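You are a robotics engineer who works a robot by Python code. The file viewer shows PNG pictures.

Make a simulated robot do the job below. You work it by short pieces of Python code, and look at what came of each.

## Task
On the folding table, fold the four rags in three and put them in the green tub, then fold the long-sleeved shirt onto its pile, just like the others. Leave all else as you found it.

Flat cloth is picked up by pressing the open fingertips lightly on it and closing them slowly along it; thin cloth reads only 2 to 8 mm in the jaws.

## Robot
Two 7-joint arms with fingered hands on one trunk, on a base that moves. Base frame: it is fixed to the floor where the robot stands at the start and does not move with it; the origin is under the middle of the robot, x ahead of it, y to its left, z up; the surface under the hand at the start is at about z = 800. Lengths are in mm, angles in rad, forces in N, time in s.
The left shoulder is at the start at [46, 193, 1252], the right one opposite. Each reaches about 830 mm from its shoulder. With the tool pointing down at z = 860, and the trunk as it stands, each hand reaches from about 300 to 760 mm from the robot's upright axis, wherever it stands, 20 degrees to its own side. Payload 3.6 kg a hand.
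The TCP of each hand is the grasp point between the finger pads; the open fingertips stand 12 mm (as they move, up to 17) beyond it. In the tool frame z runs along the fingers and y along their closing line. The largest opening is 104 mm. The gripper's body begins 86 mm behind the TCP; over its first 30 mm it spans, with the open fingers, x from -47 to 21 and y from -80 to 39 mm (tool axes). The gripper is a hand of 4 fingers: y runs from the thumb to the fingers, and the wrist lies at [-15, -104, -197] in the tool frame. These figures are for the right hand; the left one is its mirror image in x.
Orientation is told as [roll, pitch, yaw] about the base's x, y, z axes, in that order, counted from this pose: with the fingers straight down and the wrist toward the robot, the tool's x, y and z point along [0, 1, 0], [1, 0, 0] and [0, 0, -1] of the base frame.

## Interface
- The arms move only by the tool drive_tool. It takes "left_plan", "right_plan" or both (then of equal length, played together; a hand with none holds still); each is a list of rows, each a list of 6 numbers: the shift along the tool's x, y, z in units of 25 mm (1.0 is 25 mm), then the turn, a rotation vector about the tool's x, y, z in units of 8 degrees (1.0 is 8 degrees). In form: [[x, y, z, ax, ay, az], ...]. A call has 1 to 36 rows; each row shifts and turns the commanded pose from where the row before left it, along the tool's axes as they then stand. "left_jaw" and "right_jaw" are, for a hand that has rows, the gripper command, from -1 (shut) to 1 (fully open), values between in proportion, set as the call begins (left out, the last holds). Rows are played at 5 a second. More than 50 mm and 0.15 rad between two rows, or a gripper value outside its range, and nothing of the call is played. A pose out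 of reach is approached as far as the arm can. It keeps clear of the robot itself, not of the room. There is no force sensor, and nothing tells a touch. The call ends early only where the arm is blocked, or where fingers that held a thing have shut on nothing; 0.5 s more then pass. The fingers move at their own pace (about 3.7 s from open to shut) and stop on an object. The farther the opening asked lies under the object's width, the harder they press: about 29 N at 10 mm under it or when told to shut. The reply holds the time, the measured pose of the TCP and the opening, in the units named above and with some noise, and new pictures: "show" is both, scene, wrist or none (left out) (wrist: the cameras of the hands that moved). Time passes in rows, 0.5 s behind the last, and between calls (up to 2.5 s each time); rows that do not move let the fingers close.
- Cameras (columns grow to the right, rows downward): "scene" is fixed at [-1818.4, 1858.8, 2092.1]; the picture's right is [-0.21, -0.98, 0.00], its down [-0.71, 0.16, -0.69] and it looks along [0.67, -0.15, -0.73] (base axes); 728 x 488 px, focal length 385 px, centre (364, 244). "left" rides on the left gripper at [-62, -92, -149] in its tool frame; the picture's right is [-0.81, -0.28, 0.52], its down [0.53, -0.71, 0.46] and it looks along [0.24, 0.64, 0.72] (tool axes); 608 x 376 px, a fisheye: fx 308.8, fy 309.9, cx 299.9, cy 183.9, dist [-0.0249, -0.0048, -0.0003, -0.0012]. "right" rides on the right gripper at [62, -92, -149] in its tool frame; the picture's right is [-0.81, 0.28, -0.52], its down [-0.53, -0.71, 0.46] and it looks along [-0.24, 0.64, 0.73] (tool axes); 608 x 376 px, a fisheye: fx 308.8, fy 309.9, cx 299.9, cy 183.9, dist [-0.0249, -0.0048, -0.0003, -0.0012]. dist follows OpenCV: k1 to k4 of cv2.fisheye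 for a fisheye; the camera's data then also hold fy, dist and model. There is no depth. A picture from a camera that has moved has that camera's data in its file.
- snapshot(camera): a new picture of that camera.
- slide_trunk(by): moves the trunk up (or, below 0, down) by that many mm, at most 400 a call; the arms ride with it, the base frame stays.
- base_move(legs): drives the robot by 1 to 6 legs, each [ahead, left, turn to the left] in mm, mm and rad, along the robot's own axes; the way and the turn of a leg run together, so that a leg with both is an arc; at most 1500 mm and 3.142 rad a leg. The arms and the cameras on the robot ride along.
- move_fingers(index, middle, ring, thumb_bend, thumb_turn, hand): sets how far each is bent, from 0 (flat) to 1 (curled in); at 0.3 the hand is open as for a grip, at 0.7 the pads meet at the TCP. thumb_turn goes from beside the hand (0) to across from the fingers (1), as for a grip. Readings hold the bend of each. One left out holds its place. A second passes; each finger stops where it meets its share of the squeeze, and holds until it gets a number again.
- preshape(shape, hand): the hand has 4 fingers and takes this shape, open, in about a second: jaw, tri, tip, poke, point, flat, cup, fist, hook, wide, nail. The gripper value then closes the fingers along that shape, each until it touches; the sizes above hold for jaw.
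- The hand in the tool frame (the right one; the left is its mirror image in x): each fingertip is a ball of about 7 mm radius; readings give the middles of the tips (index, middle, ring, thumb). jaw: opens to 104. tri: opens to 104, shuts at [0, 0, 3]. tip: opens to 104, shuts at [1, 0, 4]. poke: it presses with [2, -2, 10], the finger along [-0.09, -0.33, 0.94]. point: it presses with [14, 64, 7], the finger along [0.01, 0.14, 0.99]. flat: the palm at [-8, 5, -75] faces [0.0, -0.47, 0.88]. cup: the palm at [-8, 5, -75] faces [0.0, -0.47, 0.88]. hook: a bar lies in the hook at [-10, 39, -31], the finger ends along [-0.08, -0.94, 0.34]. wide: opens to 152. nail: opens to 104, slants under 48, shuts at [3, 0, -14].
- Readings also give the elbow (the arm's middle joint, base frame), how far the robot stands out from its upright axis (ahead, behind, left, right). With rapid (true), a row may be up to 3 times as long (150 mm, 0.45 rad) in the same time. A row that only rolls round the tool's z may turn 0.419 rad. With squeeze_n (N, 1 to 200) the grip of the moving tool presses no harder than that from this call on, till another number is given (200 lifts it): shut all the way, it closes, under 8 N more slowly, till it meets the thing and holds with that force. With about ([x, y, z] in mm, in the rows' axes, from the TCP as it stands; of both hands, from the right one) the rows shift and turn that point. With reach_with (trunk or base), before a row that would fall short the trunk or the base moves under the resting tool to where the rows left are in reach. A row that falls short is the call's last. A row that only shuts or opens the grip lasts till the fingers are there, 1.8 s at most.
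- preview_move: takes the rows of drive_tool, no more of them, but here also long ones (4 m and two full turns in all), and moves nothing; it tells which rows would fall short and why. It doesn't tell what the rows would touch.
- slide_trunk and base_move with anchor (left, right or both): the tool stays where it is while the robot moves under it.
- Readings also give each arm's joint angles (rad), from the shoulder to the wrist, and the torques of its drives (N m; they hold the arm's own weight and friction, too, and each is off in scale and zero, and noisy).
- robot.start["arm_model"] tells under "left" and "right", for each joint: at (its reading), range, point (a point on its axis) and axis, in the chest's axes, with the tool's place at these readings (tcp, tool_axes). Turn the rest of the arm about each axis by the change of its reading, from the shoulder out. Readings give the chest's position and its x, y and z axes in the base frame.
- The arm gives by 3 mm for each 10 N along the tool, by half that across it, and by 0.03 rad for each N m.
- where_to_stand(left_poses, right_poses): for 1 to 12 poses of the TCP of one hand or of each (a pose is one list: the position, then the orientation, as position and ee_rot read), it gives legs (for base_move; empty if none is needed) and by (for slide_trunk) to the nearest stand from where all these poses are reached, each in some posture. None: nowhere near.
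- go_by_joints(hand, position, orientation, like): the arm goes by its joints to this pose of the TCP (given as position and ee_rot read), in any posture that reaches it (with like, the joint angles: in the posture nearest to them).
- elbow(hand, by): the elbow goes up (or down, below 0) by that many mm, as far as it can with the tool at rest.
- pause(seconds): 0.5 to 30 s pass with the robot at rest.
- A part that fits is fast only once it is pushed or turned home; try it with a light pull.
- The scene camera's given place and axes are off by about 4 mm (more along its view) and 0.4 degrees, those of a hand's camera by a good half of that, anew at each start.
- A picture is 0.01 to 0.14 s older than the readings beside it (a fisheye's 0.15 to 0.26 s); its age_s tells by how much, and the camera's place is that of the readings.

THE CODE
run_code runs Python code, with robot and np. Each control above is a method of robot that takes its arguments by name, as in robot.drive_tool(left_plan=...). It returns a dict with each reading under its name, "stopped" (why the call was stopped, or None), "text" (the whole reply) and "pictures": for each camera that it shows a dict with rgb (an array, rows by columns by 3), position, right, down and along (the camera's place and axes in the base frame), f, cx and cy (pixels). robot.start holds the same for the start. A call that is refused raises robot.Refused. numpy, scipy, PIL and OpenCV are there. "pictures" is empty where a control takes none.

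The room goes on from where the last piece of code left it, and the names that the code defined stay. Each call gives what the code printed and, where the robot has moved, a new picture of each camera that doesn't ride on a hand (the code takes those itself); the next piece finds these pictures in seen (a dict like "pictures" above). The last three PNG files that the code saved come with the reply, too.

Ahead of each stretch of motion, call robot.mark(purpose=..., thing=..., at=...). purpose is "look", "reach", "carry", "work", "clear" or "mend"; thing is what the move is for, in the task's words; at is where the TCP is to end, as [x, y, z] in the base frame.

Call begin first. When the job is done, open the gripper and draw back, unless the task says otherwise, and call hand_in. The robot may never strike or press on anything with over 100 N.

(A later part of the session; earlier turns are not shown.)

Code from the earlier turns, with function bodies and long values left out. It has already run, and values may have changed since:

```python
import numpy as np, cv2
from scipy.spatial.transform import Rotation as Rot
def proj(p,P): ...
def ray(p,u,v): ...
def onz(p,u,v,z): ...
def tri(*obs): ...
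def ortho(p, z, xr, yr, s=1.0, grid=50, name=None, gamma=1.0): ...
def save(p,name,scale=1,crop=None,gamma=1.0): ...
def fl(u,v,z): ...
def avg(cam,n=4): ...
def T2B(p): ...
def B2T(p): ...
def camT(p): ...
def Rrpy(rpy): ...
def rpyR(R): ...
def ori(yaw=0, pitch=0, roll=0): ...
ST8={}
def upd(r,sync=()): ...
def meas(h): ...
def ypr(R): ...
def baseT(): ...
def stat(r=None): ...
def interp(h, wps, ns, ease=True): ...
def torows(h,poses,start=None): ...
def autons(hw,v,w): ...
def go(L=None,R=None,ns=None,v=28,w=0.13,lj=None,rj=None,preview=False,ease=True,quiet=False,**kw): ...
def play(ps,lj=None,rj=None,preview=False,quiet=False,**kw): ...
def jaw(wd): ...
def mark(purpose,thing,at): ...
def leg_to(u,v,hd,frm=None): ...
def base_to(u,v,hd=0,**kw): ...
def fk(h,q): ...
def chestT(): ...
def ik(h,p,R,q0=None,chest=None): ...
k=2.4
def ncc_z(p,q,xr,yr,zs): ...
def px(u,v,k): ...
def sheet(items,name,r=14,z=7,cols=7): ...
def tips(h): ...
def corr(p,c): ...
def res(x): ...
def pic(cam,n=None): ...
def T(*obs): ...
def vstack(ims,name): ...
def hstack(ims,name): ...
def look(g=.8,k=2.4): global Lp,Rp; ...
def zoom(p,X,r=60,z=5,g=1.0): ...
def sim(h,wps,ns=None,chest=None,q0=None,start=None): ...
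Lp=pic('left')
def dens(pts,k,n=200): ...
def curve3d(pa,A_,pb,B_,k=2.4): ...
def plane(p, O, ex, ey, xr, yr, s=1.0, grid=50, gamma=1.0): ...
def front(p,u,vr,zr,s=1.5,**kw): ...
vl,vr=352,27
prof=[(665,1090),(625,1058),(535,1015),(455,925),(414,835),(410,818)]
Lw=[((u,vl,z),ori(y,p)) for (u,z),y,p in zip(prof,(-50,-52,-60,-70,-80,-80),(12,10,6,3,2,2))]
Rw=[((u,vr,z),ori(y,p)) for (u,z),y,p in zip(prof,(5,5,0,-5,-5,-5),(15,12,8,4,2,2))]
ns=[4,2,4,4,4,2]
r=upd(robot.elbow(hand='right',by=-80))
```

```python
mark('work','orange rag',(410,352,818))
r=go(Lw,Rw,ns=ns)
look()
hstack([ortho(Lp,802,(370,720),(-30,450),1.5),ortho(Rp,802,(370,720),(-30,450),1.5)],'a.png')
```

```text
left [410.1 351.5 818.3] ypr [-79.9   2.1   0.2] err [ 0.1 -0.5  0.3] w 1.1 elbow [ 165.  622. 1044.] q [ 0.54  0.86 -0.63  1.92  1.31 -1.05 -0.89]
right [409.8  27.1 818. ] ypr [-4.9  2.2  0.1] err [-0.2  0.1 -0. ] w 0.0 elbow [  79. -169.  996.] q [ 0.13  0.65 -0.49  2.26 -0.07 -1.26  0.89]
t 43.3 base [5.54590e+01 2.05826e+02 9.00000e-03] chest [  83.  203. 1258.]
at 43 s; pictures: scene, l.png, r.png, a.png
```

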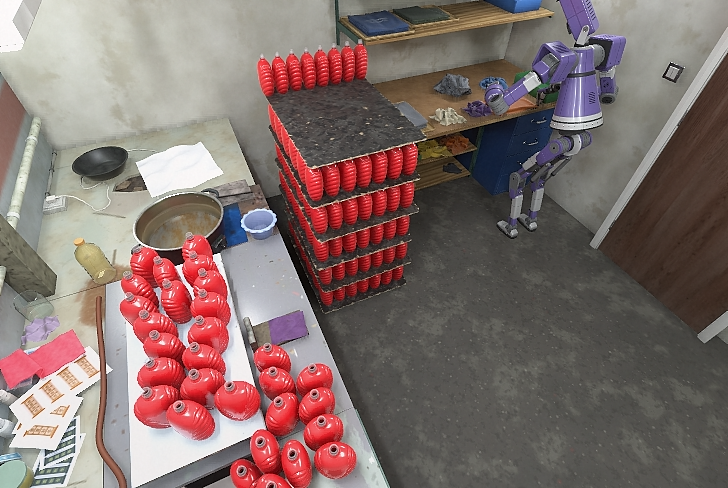

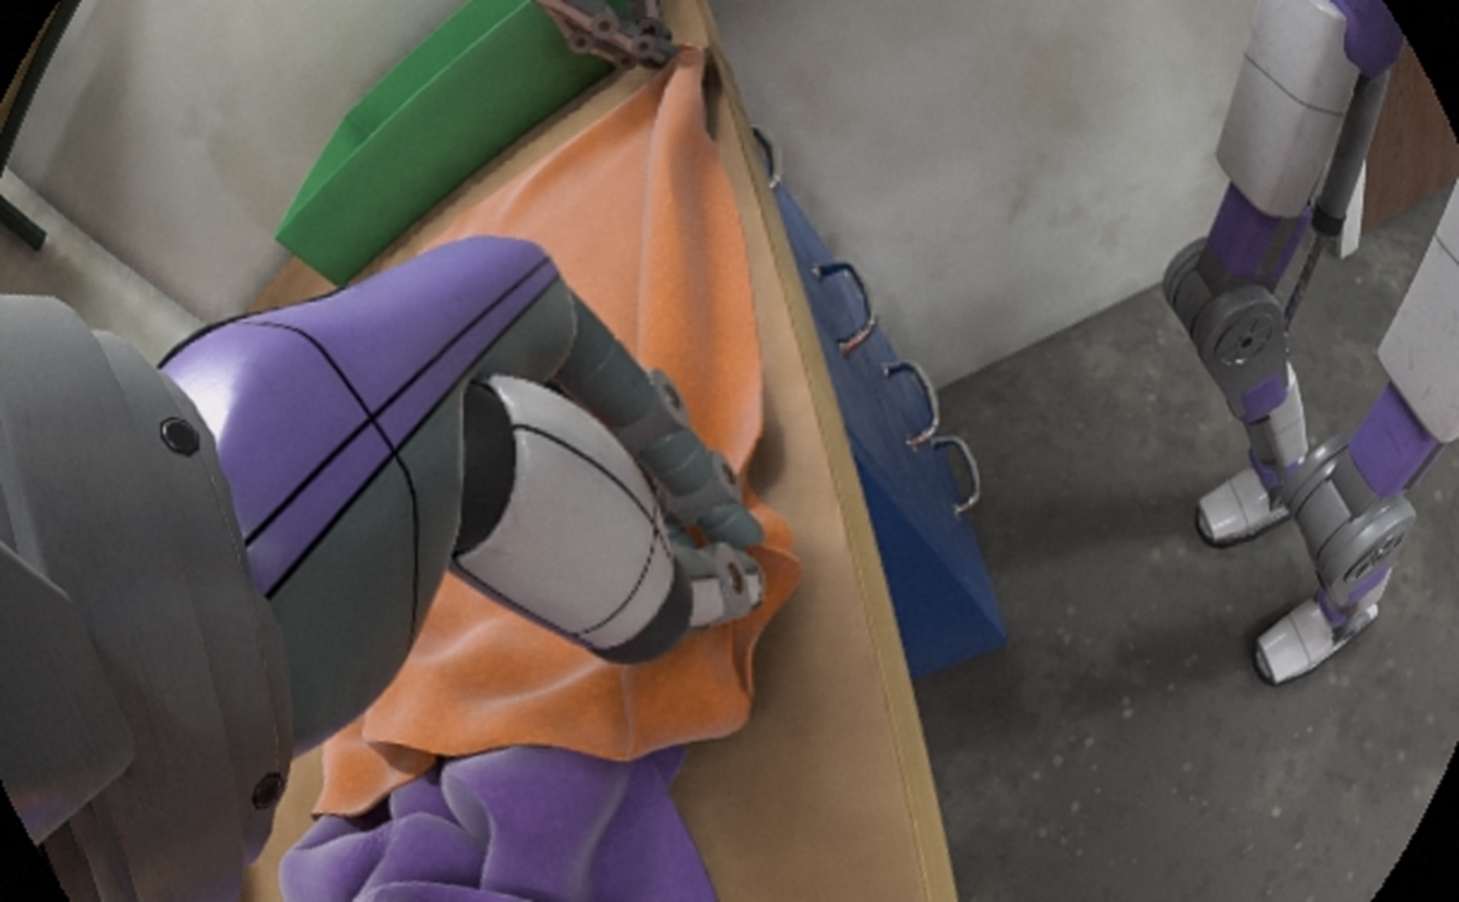

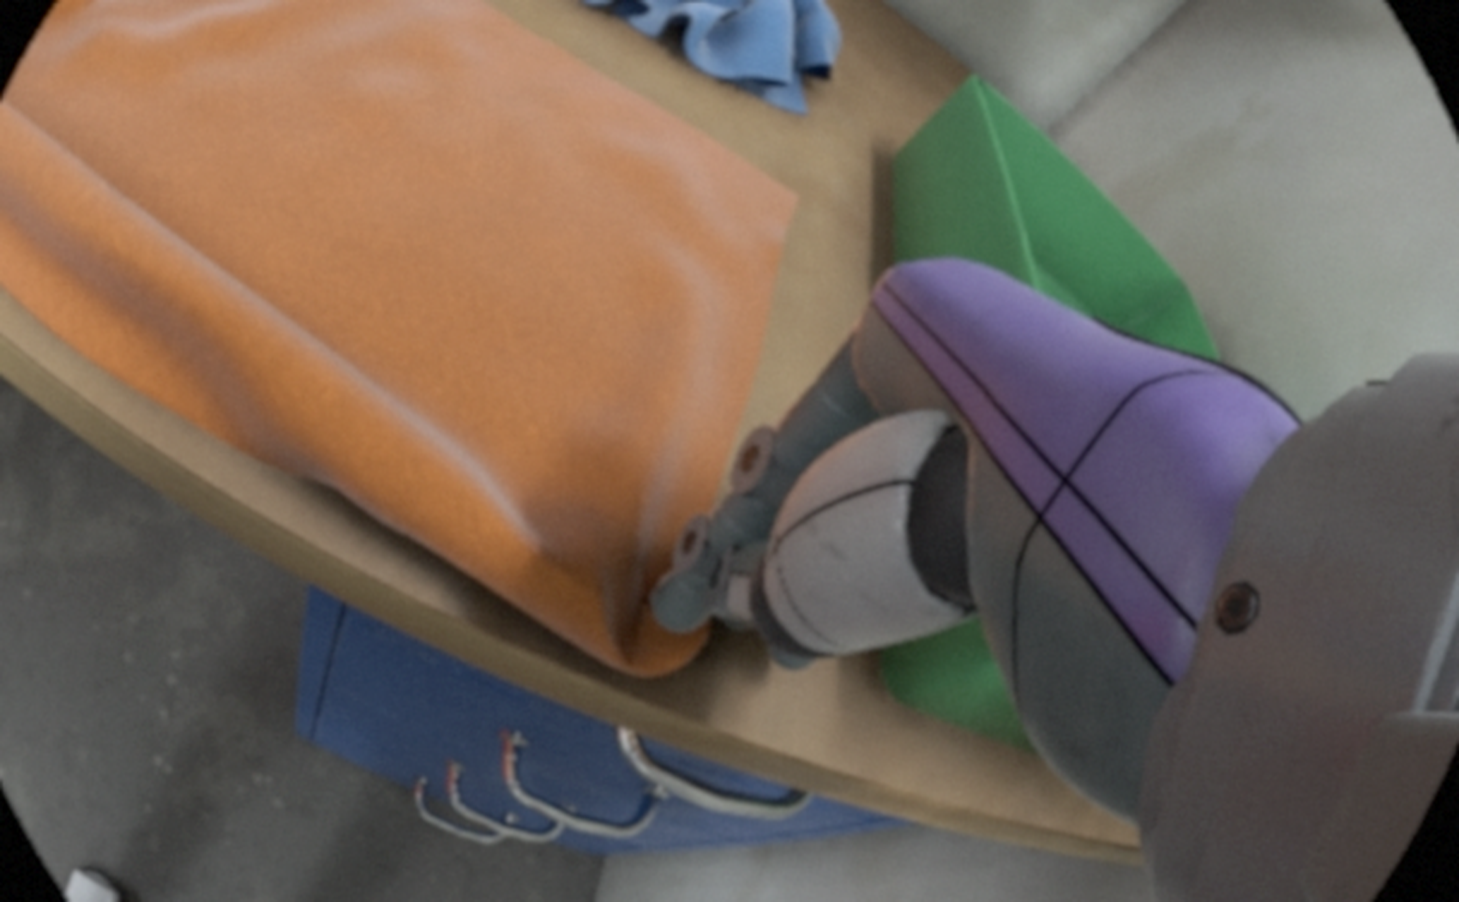

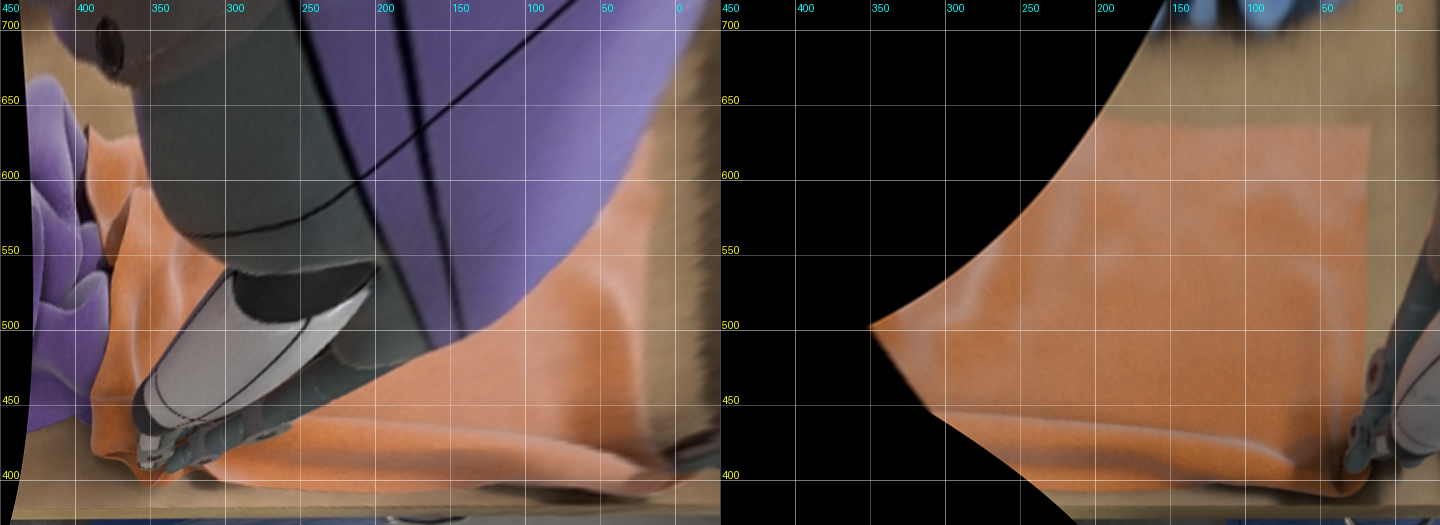

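```python
mark('clear','orange rag',(470,300,920))
r=go([((410,356,814),),((410,372,814),),((415,372,850),),((480,290,925),ori(-45,2))],ns=[2,5,2,6],lj=jaw(48))
look()
hstack([ortho(Lp,802,(370,720),(-30,450),1.5),ortho(Rp,802,(370,720),(-30,450),1.5)],'a.png')
```

```text
left [480.6 289.7 924.4] ypr [-44.7   1.9   0. ] err [ 0.6 -0.3 -0.6] w 48.1 elbow [ 221.  574. 1024.] q [ 0.74  0.66 -0.61  2.14  0.78 -1.3   0.09]
right [410.3  27.  818.3] ypr [-4.9  2.2  0.1] err [0.3 0.  0.3] w 0.0 elbow [  79. -169.  996.] q [ 0.14  0.65 -0.49  2.26 -0.07 -1.26  0.89]
t 46.7 base [5.54590e+01 2.05826e+02 9.00000e-03] chest [  84.  203. 1258.]
at 47 s; pictures: scene, l.png, r.png, a.png
```

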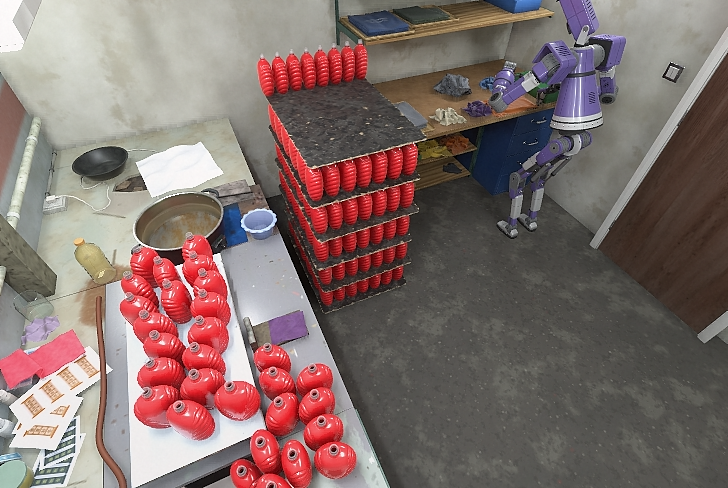

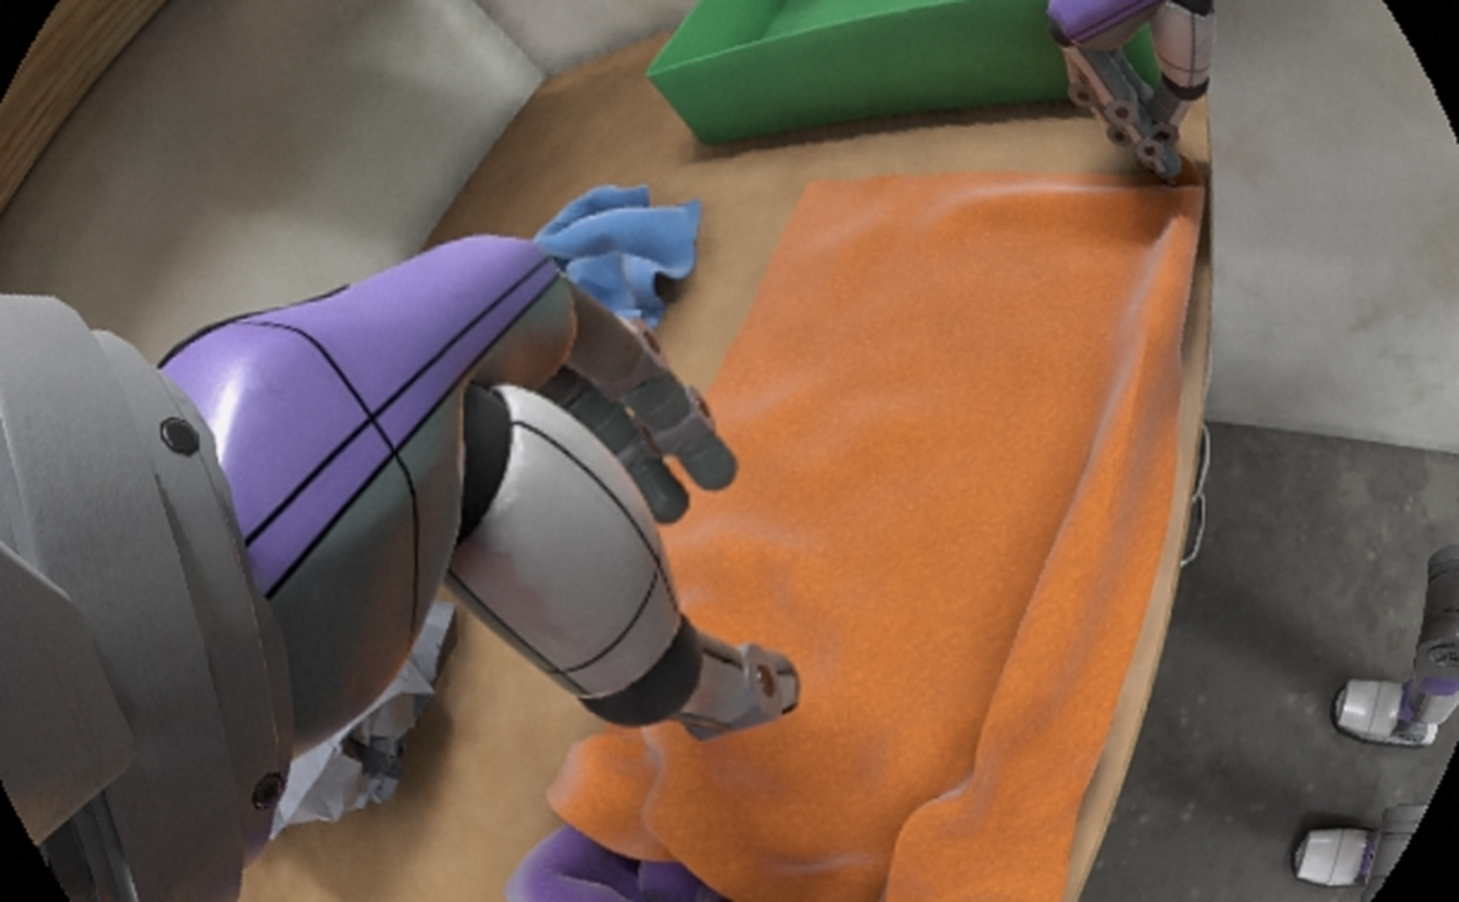

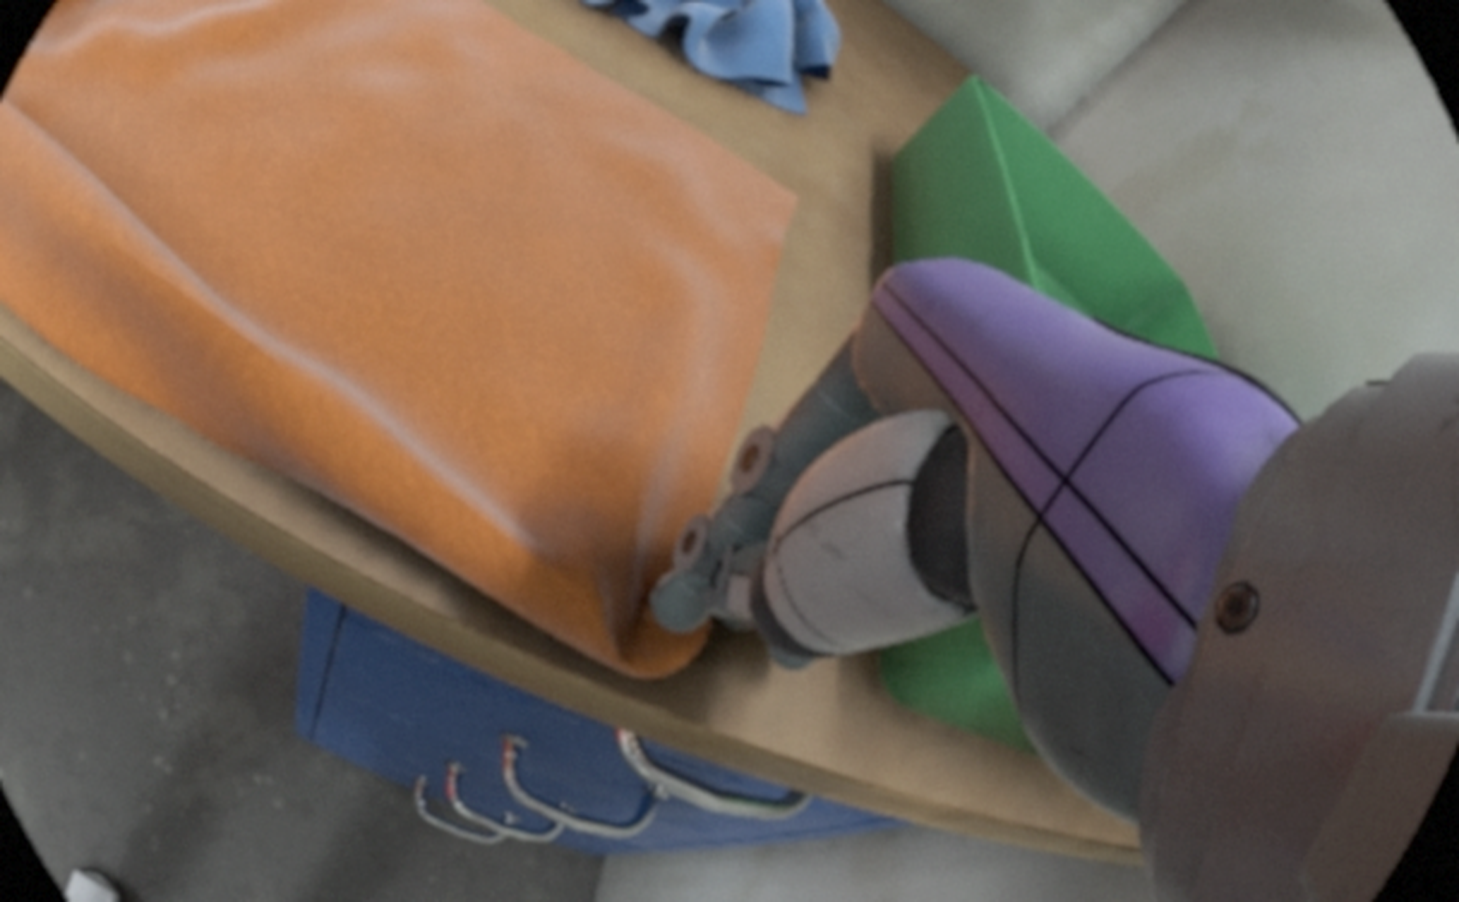

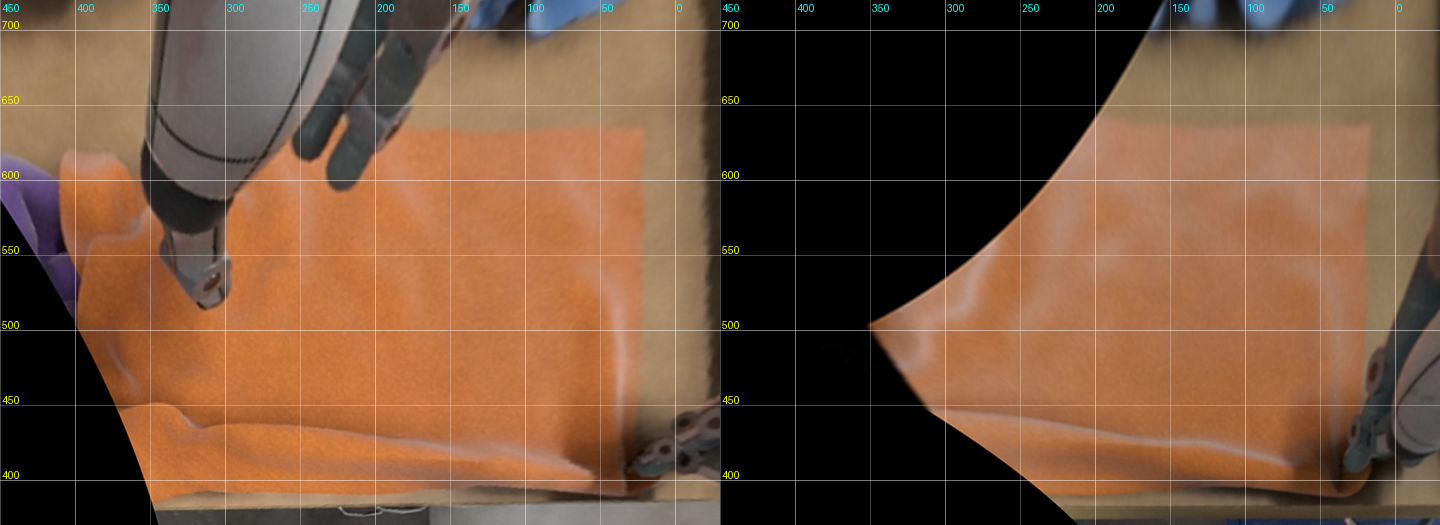

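```python
c0,C0=chestT(); b0=baseT()
Rb=Rot.from_euler('z',b0[2]).as_matrix(); CH_OFF=Rb.T@(c0-[b0[0],b0[1],0]); CH_R=Rb.T@C0
def chest_at(u,v,hd,dz=0):
    Rb=Rot.from_euler('z',np.radians(hd)).as_matrix(); return np.array([u,v,dz])+Rb@CH_OFF, Rb@CH_R
def chk(base,items):
    ch=chest_at(*base); print('base',base)
    for h,p,R in items:
        q,e,pts=ik(h,p,R,None,ch); print('  ',h,p,ypr(R),'err',round(e,1),'q',q.round(2),'elb',pts[3].round())
items=[('left',(598,30,811),ori(0)),('left',(598,30,811),ori(-20)),('left',(598,30,811),ori(-45)),('right',(410,27,815),ori(-5)),('right',(410,275,825),ori(0)),('right',(420,390,811),ori(0)),('right',(420,390,811),ori(30)),('left',(600,390,811),ori(0)),('right',(600,390,811),ori(20)),('left',(420,390,811),ori(0)),('left',(690,-150,830),ori(-45)),('right',(470,-150,830),ori(-45))]
for b in ((55,205,0),(100,200,-10),(130,130,-25)): chk(b,items)
```

```text
base (55, 205, 0)
   left (598, 30, 811) [ 0. -0.  0.] err 0.0 q [ 1.1  -0.35 -0.99  0.77 -0.1  -1.13  1.07] elb [ 311.  264. 1057.]
   left (598, 30, 811) [-20.  -0.   0.] err 0.0 q [ 1.06 -0.26 -0.92  0.9   0.06 -1.    0.63] elb [ 310.  291. 1041.]
   left (598, 30, 811) [-45.  -0.   0.] err 0.0 q [ 1.1  -0.2  -0.89  0.86  0.46 -0.88  0.01] elb [ 324.  309. 1047.]
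   right (410, 27, 815) [-5. -0.  0.] err 0.0 q [ 0.17  0.64 -0.5   2.24 -0.02 -1.3   0.87] elb [  85. -167.  992.]
   right (410, 275, 825) [ 0. -0.  0.] err 0.0 q [ 0.41 -0.01 -0.93  1.9  -0.46 -1.54  0.85] elb [142.  35. 942.]
   right (420, 390, 811) [ 0. -0.  0.] err 0.0 q [ 0.52 -0.31 -1.01  1.45 -0.56 -1.46  1.  ] elb [169. 128. 970.]
   right (420, 390, 811) [30. -0.  0.] err 0.0 q [ 0.59 -0.14 -1.02  1.59 -0.18 -1.28  0.54] elb [193.  78. 960.]
   left (600, 390, 811) [ 0. -0.  0.] err 0.0 q [ 0.72  0.47 -0.52  1.59  0.28 -1.13  0.52] elb [231. 522. 996.]
   right (600, 390, 811) [20. -0.  0.] err 0.0 q [ 1.04 -0.37 -0.75  0.78 -0.08 -0.96  0.55] elb [ 300.  142. 1048.]
   left (420, 390, 811) [ 0. -0.  0.] err 0.0 q [ 0.11  0.56 -0.33  2.2   0.08 -1.21  0.61] elb [ 67. 551. 983.]
   left (690, -150, 830) [-45.  -0.   0.] err 156.6 q [ 1.42 -0.4  -1.57  0.48  0.84 -0.39  0.43] elb [ 346.  245. 1123.]
   right (470, -150, 830) [-45.  -0.   0.] err 0.0 q [ 0.26  0.63 -0.14  2.    0.04 -1.48  1.12] elb [ 111. -173.  996.]
base (100, 200, -10)
   left (598, 30, 811) [ 0. -0.  0.] err 0.0 q [ 0.9  -0.1  -0.9   1.27 -0.19 -1.38  1.09] elb [ 346.  294. 1000.]
   left (598, 30, 811) [-20.  -0.   0.] err 0.0 q [ 0.87 -0.02 -0.86  1.36 -0.03 -1.22  0.72] elb [345. 321. 992.]
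   left (598, 30, 811) [-45.  -0.   0.] err 0.0 q [ 0.91  0.07 -0.85  1.35  0.34 -1.06  0.22] elb [362. 347. 999.]
   right (410, 27, 815) [-5. -0.  0.] err 0.0 q [ 0.21  0.57 -0.65  2.27 -0.08 -1.31  0.77] elb [  74. -150.  979.]
   right (410, 275, 825) [ 0. -0.  0.] err 0.0 q [ 0.32 -0.07 -1.07  1.9  -0.53 -1.51  0.8 ] elb [130.  44. 942.]
   right (420, 390, 811) [ 0. -0.  0.] err 0.0 q [ 0.39 -0.38 -1.16  1.43 -0.64 -1.43  0.97] elb [161. 133. 972.]
   right (420, 390, 811) [30. -0.  0.] err 0.0 q [ 0.49 -0.23 -1.16  1.58 -0.25 -1.27  0.49] elb [184.  84. 959.]
   left (600, 390, 811) [ 0. -0.  0.] err 0.0 q [ 0.36  0.62 -0.26  1.89  0.25 -1.16  0.62] elb [243. 545. 994.]
   right (600, 390, 811) [20. -0.  0.] err 0.1 q [ 1.21 -0.4  -1.44  0.8   0.33 -0.94  0.9 ] elb [ 348.  108. 1076.]
   left (420, 390, 811) [ 0. -0.  0.] err 0.0 q [-0.31  0.35  0.03  2.37  0.03 -1.1   0.45] elb [  46.  511. 1001.]
   left (690, -150, 830) [-45.  -0.   0.] err 76.6 q [ 1.46 -0.4  -1.57  0.32  1.   -0.46  0.35] elb [ 398.  189. 1131.]
   right (470, -150, 830) [-45.  -0.   0.] err 0.0 q [ 0.33  0.56 -0.29  2.04 -0.02 -1.5   1.05] elb [ 110. -162.  982.]
base (130, 130, -25)
   left (598, 30, 811) [ 0. -0.  0.] err 0.0 q [ 0.58  0.27 -0.65  1.81 -0.21 -1.54  1.08] elb [367. 301. 960.]
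   left (598, 30, 811) [-20.  -0.   0.] err 0.0 q [ 0.54  0.36 -0.6   1.87 -0.02 -1.34  0.76] elb [369. 331. 965.]
   left (598, 30, 811) [-45.  -0.   0.] err 0.0 q [ 0.58  0.5  -0.61  1.85  0.34 -1.13  0.35] elb [392. 365. 984.]
   right (410, 27, 815) [-5. -0.  0.] err 0.0 q [ 0.29  0.28 -0.94  2.17 -0.25 -1.38  0.63] elb [  66. -128.  945.]
   right (410, 275, 825) [ 0. -0.  0.] err 0.0 q [ 0.23 -0.29 -1.31  1.63 -0.65 -1.43  0.79] elb [118.  48. 962.]
   right (420, 390, 811) [ 0. -0.  0.] err 57.5 q [ 0.42 -0.4  -1.57  1.34 -0.5  -1.32  1.16] elb [174.  57. 977.]
   right (420, 390, 811) [30. -0.  0.] err 22.6 q [ 0.57 -0.4  -1.57  1.34 -0.16 -1.16  0.7 ] elb [211.  40. 983.]
   left (600, 390, 811) [ 0. -0.  0.] err 0.0 q [-0.16  0.43  0.49  2.04  0.42 -1.07  0.27] elb [211. 457. 995.]
   right (600, 390, 811) [20. -0.  0.] err 115.6 q [ 1.   -0.4  -1.57  1.08  0.13 -0.8   0.95] elb [ 306.   -4. 1034.]
   left (420, 390, 811) [ 0. -0.  0.] err 0.0 q [ 0.14  1.63 -1.36  2.37 -0.62 -1.14  2.4 ] elb [ 388.  564. 1239.]
   left (690, -150, 830) [-45.  -0.   0.] err 0.0 q [ 1.13  0.04 -0.77  0.98  0.36 -0.96  0.29] elb [ 464.  173. 1047.]
   right (470, -150, 830) [-45.  -0.   0.] err 0.0 q [ 0.45  0.27 -0.6   2.01 -0.25 -1.58  0.95] elb [ 114. -153.  951.]
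at 47 s; pictures: none, as the robot has not moved
```

```python
ZP=810.8
mark('reach','orange rag',(598,33,ZP))
r=go([((590,50,850),ori(-8,2)),((598,33,ZP),)],ns=[10,4],lj=jaw(46),squeeze_n=7.5)
r=go([((582,35,ZP),),((582,35,ZP),)],ns=[9,3],lj=-1)
print(ST8['left_fingertips'])
look()
```

```text
left [599.5  32.9 813.4] ypr [-7.9  1.8  0. ] err [ 1.5 -0.1  2.6] w 46.4 elbow [ 334.  297. 1066.] q [ 1.21 -0.24 -1.29  0.87  0.17 -1.06  1.11]
right [409.8  27.3 818.3] ypr [-4.9  2.3  0.1] err [-0.2  0.3  0.3] w 0.0 elbow [  79. -169.  996.] q [ 0.13  0.65 -0.49  2.26 -0.07 -1.26  0.89]
t 50.2 base [5.54590e+01 2.05826e+02 9.00000e-03] chest [  83.  203. 1258.]
left [583.8  35.6 811.2] ypr [-7.8  2.1  0.1] err [1.8 0.6 0.4] w 0.0 elbow [ 347.  315. 1077.] q [ 1.28 -0.18 -1.5   0.98  0.3  -1.09  1.27]
right [410.2  27.1 818.1] ypr [-4.9  2.2  0.1] err [0.2 0.1 0.1] w 0.0 elbow [  79. -169.  996.] q [ 0.13  0.65 -0.49  2.26 -0.07 -1.26  0.89]
t 54.5 base [5.54590e+01 2.05826e+02 9.00000e-03] chest [  83.  203. 1259.]
[[-5.6, -3.1, 2.1], [11.4, -2.8, 2.4], [26.7, -0.5, 0.6], [0.3, -11.6, 0.8]]
at 55 s; pictures: scene, l.png, r.png
```

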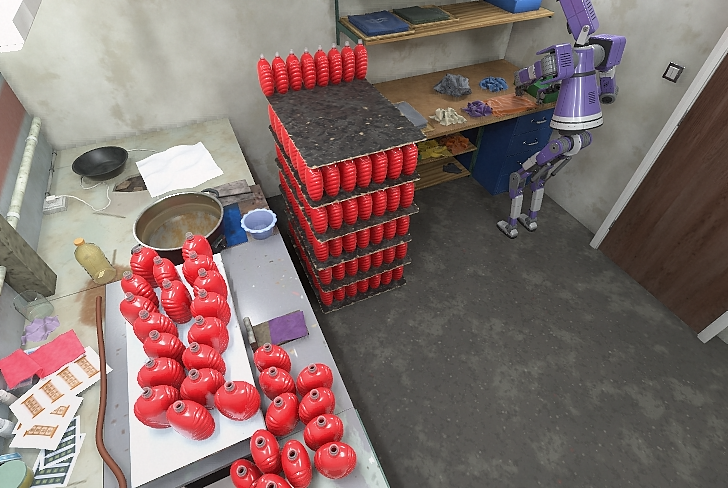

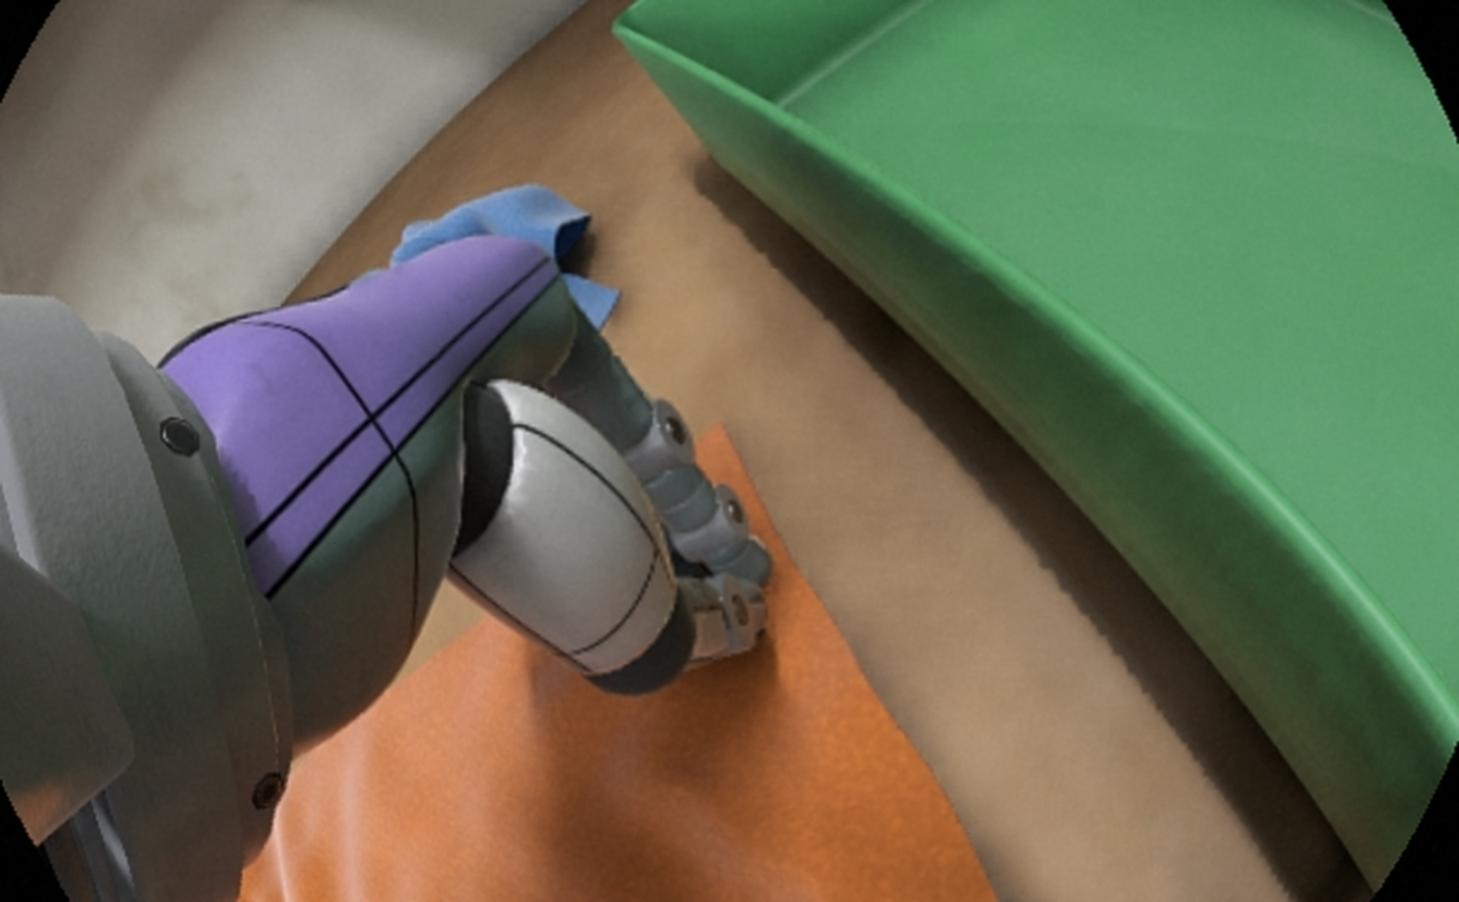

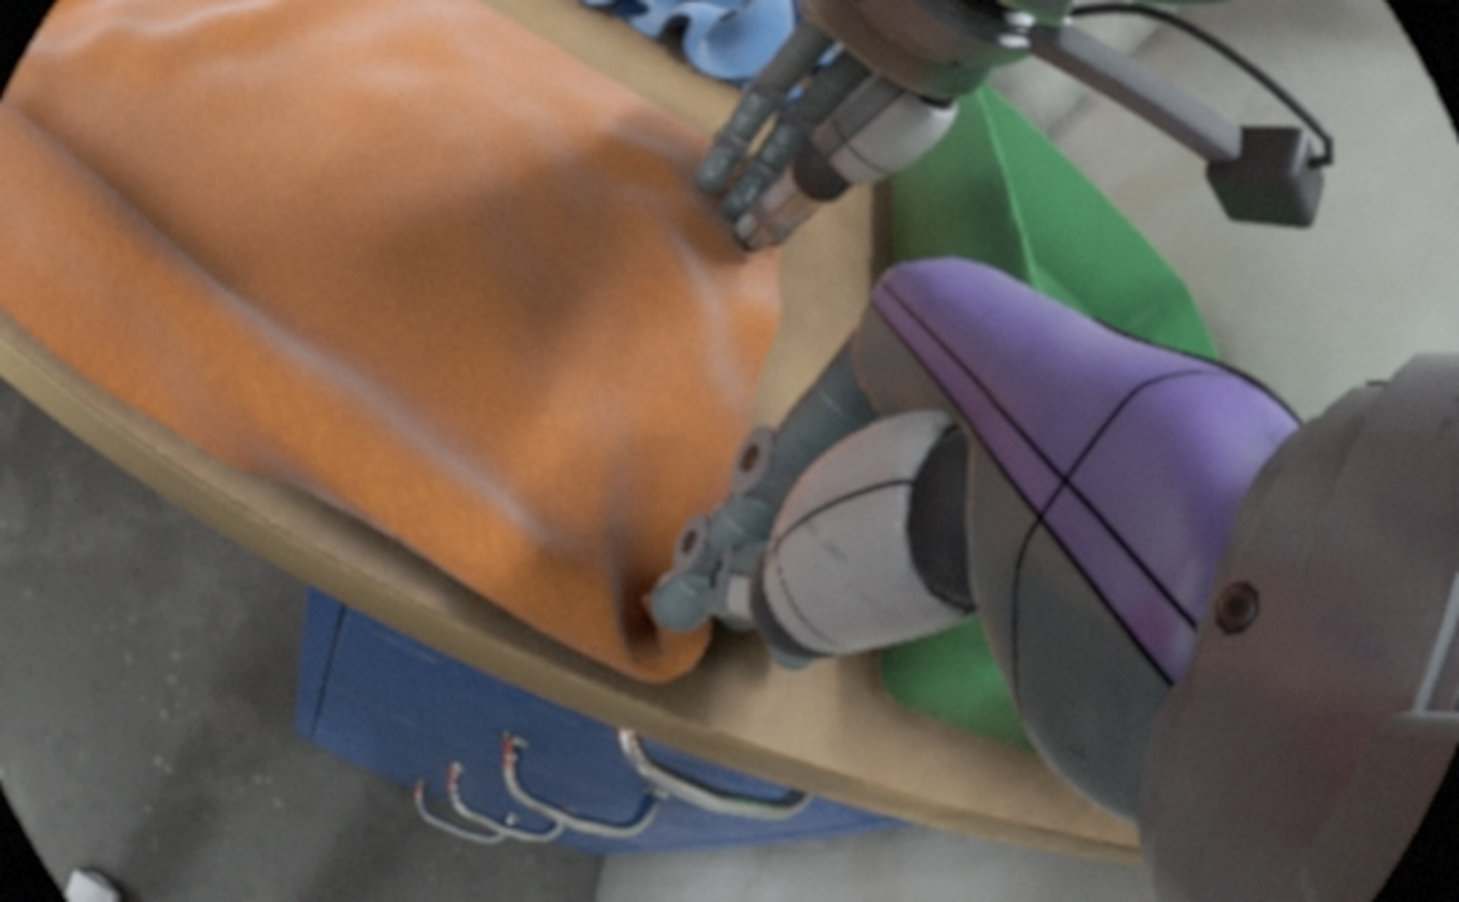

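```python
print(onz(Lp,*px(723,423,k),802))
mark('mend','orange rag',(597,33,809))
r=go([((584,35,822),),((596,33,822),ori(-8,-1.5)),((596,33,822),)],ns=[2,3,3],lj=jaw(46),quiet=True)
r=go([((596,33,809.5),)],ns=[3])
print(tips('left').round(1),ST8['left_fingertips'])
La=pic('left')
r=go([((596,33,809.5),)],ns=[5],lj=jaw(20),squeeze_n=15)
print(tips('left').round(1),ST8['left_fingertips'])
Lp=pic('left'); X=(596,33,810)
hstack([zoom(La,X,r=80,z=4.5),zoom(Lp,X,r=80,z=4.5)],'l.png')
```

```text
[632.70763188  18.07198037 802.        ]
left [598.3  33.1 812.6] ypr [-7.8 -0.8  0.2] err [2.3 0.1 3.1] w 45.4 elbow [ 347.  295. 1088.] q [ 1.31 -0.24 -1.46  0.82  0.38 -1.04  1.16]
right [410.   27.3 818.1] ypr [-4.9  2.3  0.1] err [-0.   0.3  0.1] w 0.0 elbow [  79. -169.  996.] q [ 0.13  0.65 -0.49  2.26 -0.07 -1.26  0.89]
t 57.4 base [5.54590e+01 2.05826e+02 9.00000e-03] chest [  83.  203. 1259.]
[[626.6  23.  808. ]
 [628.8  40.4 809. ]
 [631.3  54.9 812.3]
 [566.8  37.6 810.2]] [[-6.2, 29.5, 4.2], [11.3, 29.3, 3.2], [26.0, 29.8, 0.0], [0.1, -31.7, 2.8]]
left [598.   33.2 811.5] ypr [-7.9 -1.1  0.2] err [2.  0.2 2. ] w 13.8 elbow [ 347.  295. 1088.] q [ 1.31 -0.24 -1.46  0.81  0.38 -1.04  1.16]
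right [410.   27.2 818.2] ypr [-4.9  2.3  0.1] err [0.  0.2 0.2] w 0.0 elbow [  79. -169.  996.] q [ 0.13  0.65 -0.49  2.26 -0.07 -1.26  0.89]
t 59.3 base [5.54590e+01 2.05826e+02 9.00000e-03] chest [  83.  203. 1259.]
[[606.9  25.7 809. ]
 [612.5  42.6 808.6]
 [610.6  59.  811.1]
 [588.5  34.  809.7]] [[-6.2, 9.9, 2.3], [11.3, 13.2, 2.7], [27.3, 9.0, 0.3], [-0.5, -9.5, 2.0]]
at 59 s; pictures: scene, l.png
```

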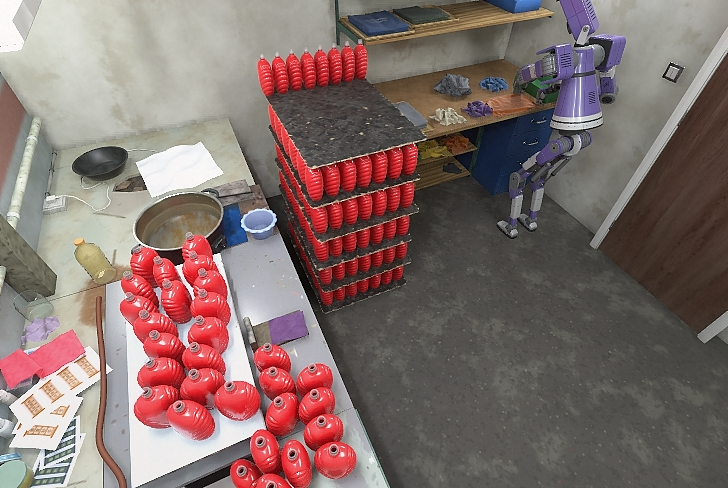

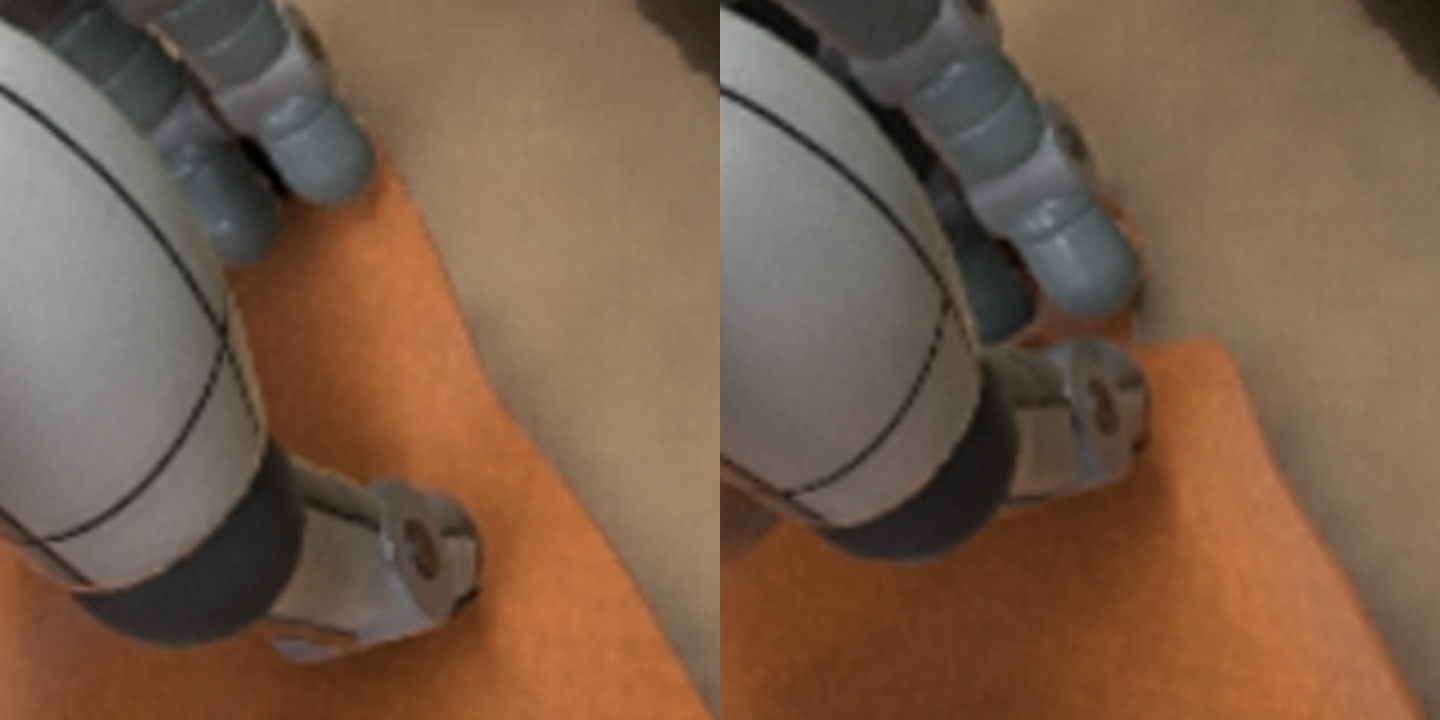

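```python
Ra=pic('right')
r=go([((596,33,809.5),)],ns=[4],lj=-1)
print(ST8['left_fingertips'])
Lp=pic('left'); Rp=pic('right')
hstack([zoom(Ra,X,r=40,z=6),zoom(Rp,X,r=40,z=6),zoom(Lp,X,r=60,z=4)],'l.png')
```

```text
left [598.4  33.1 812. ] ypr [-7.9 -1.   0.2] err [2.4 0.1 2.5] w 5.7 elbow [ 347.  295. 1088.] q [ 1.31 -0.24 -1.46  0.81  0.38 -1.04  1.16]
right [410.2  27.1 818.3] ypr [-4.9  2.3  0.1] err [0.2 0.1 0.3] w 0.0 elbow [  79. -169.  996.] q [ 0.13  0.65 -0.49  2.26 -0.07 -1.26  0.89]
t 61.1 base [5.54590e+01 2.05826e+02 9.00000e-03] chest [  83.  203. 1259.]
[[-5.4, 8.0, 2.8], [10.0, 9.3, 3.1], [26.7, 5.9, 0.3], [0.6, -4.9, 1.3]]
at 61 s; pictures: scene, l.png
```

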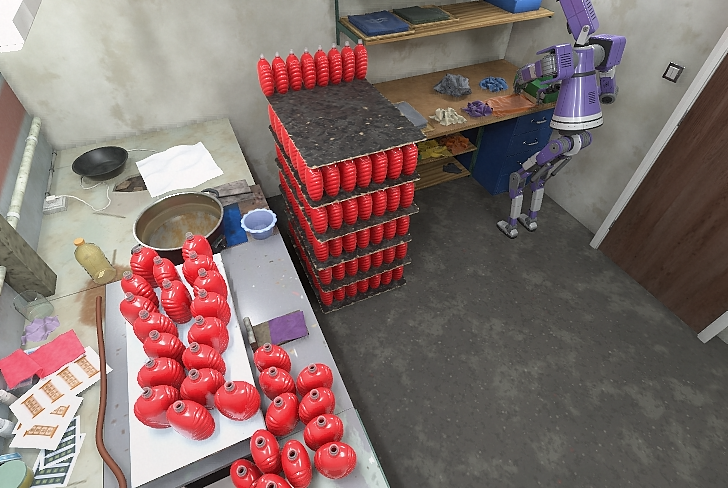

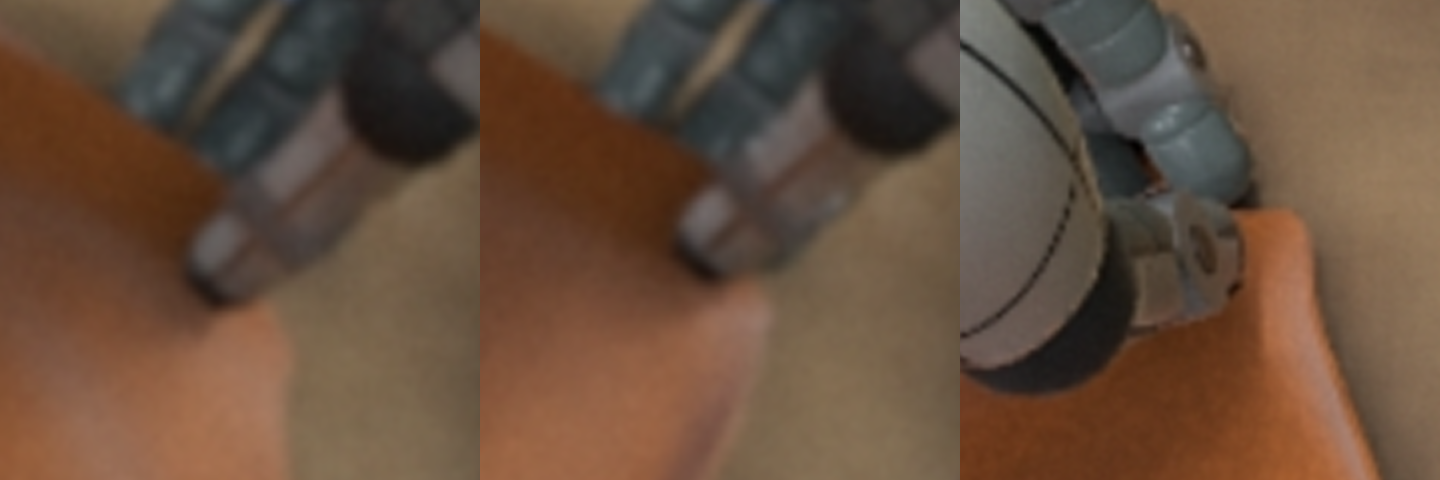

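```python
mark('work','orange rag',(580,150,915))
Lw=[((586,42,845),ori(-8,0,-3)),((580,85,895),ori(-8,0,-10)),((580,150,915),ori(-8,0,-15))]
Rw=[((400,34,848),ori(-5,0)),((394,78,895),ori(0,0)),((392,143,915),ori(5,0))]
r=go(Lw,Rw,ns=[3,3,3])
look()
```

```text
left [580.6 150.8 914.4] ypr [ -7.7   0.1 -14.7] err [ 0.6  0.8 -0.6] w 3.5 elbow [ 358.  488. 1098.] q [ 1.35  0.39 -1.33  1.68  0.56 -1.14  1.25]
right [391.9 142.8 914.5] ypr [ 5.  -0.1 -0.2] err [-0.1 -0.2 -0.5] w 0.0 elbow [159. -89. 959.] q [ 0.45  0.39 -0.76  2.46 -0.08 -1.79  0.74]
t 63.4 base [5.55370e+01 2.05709e+02 9.00000e-03] chest [  84.  202. 1258.]
at 64 s; pictures: scene, l.png, r.png
```

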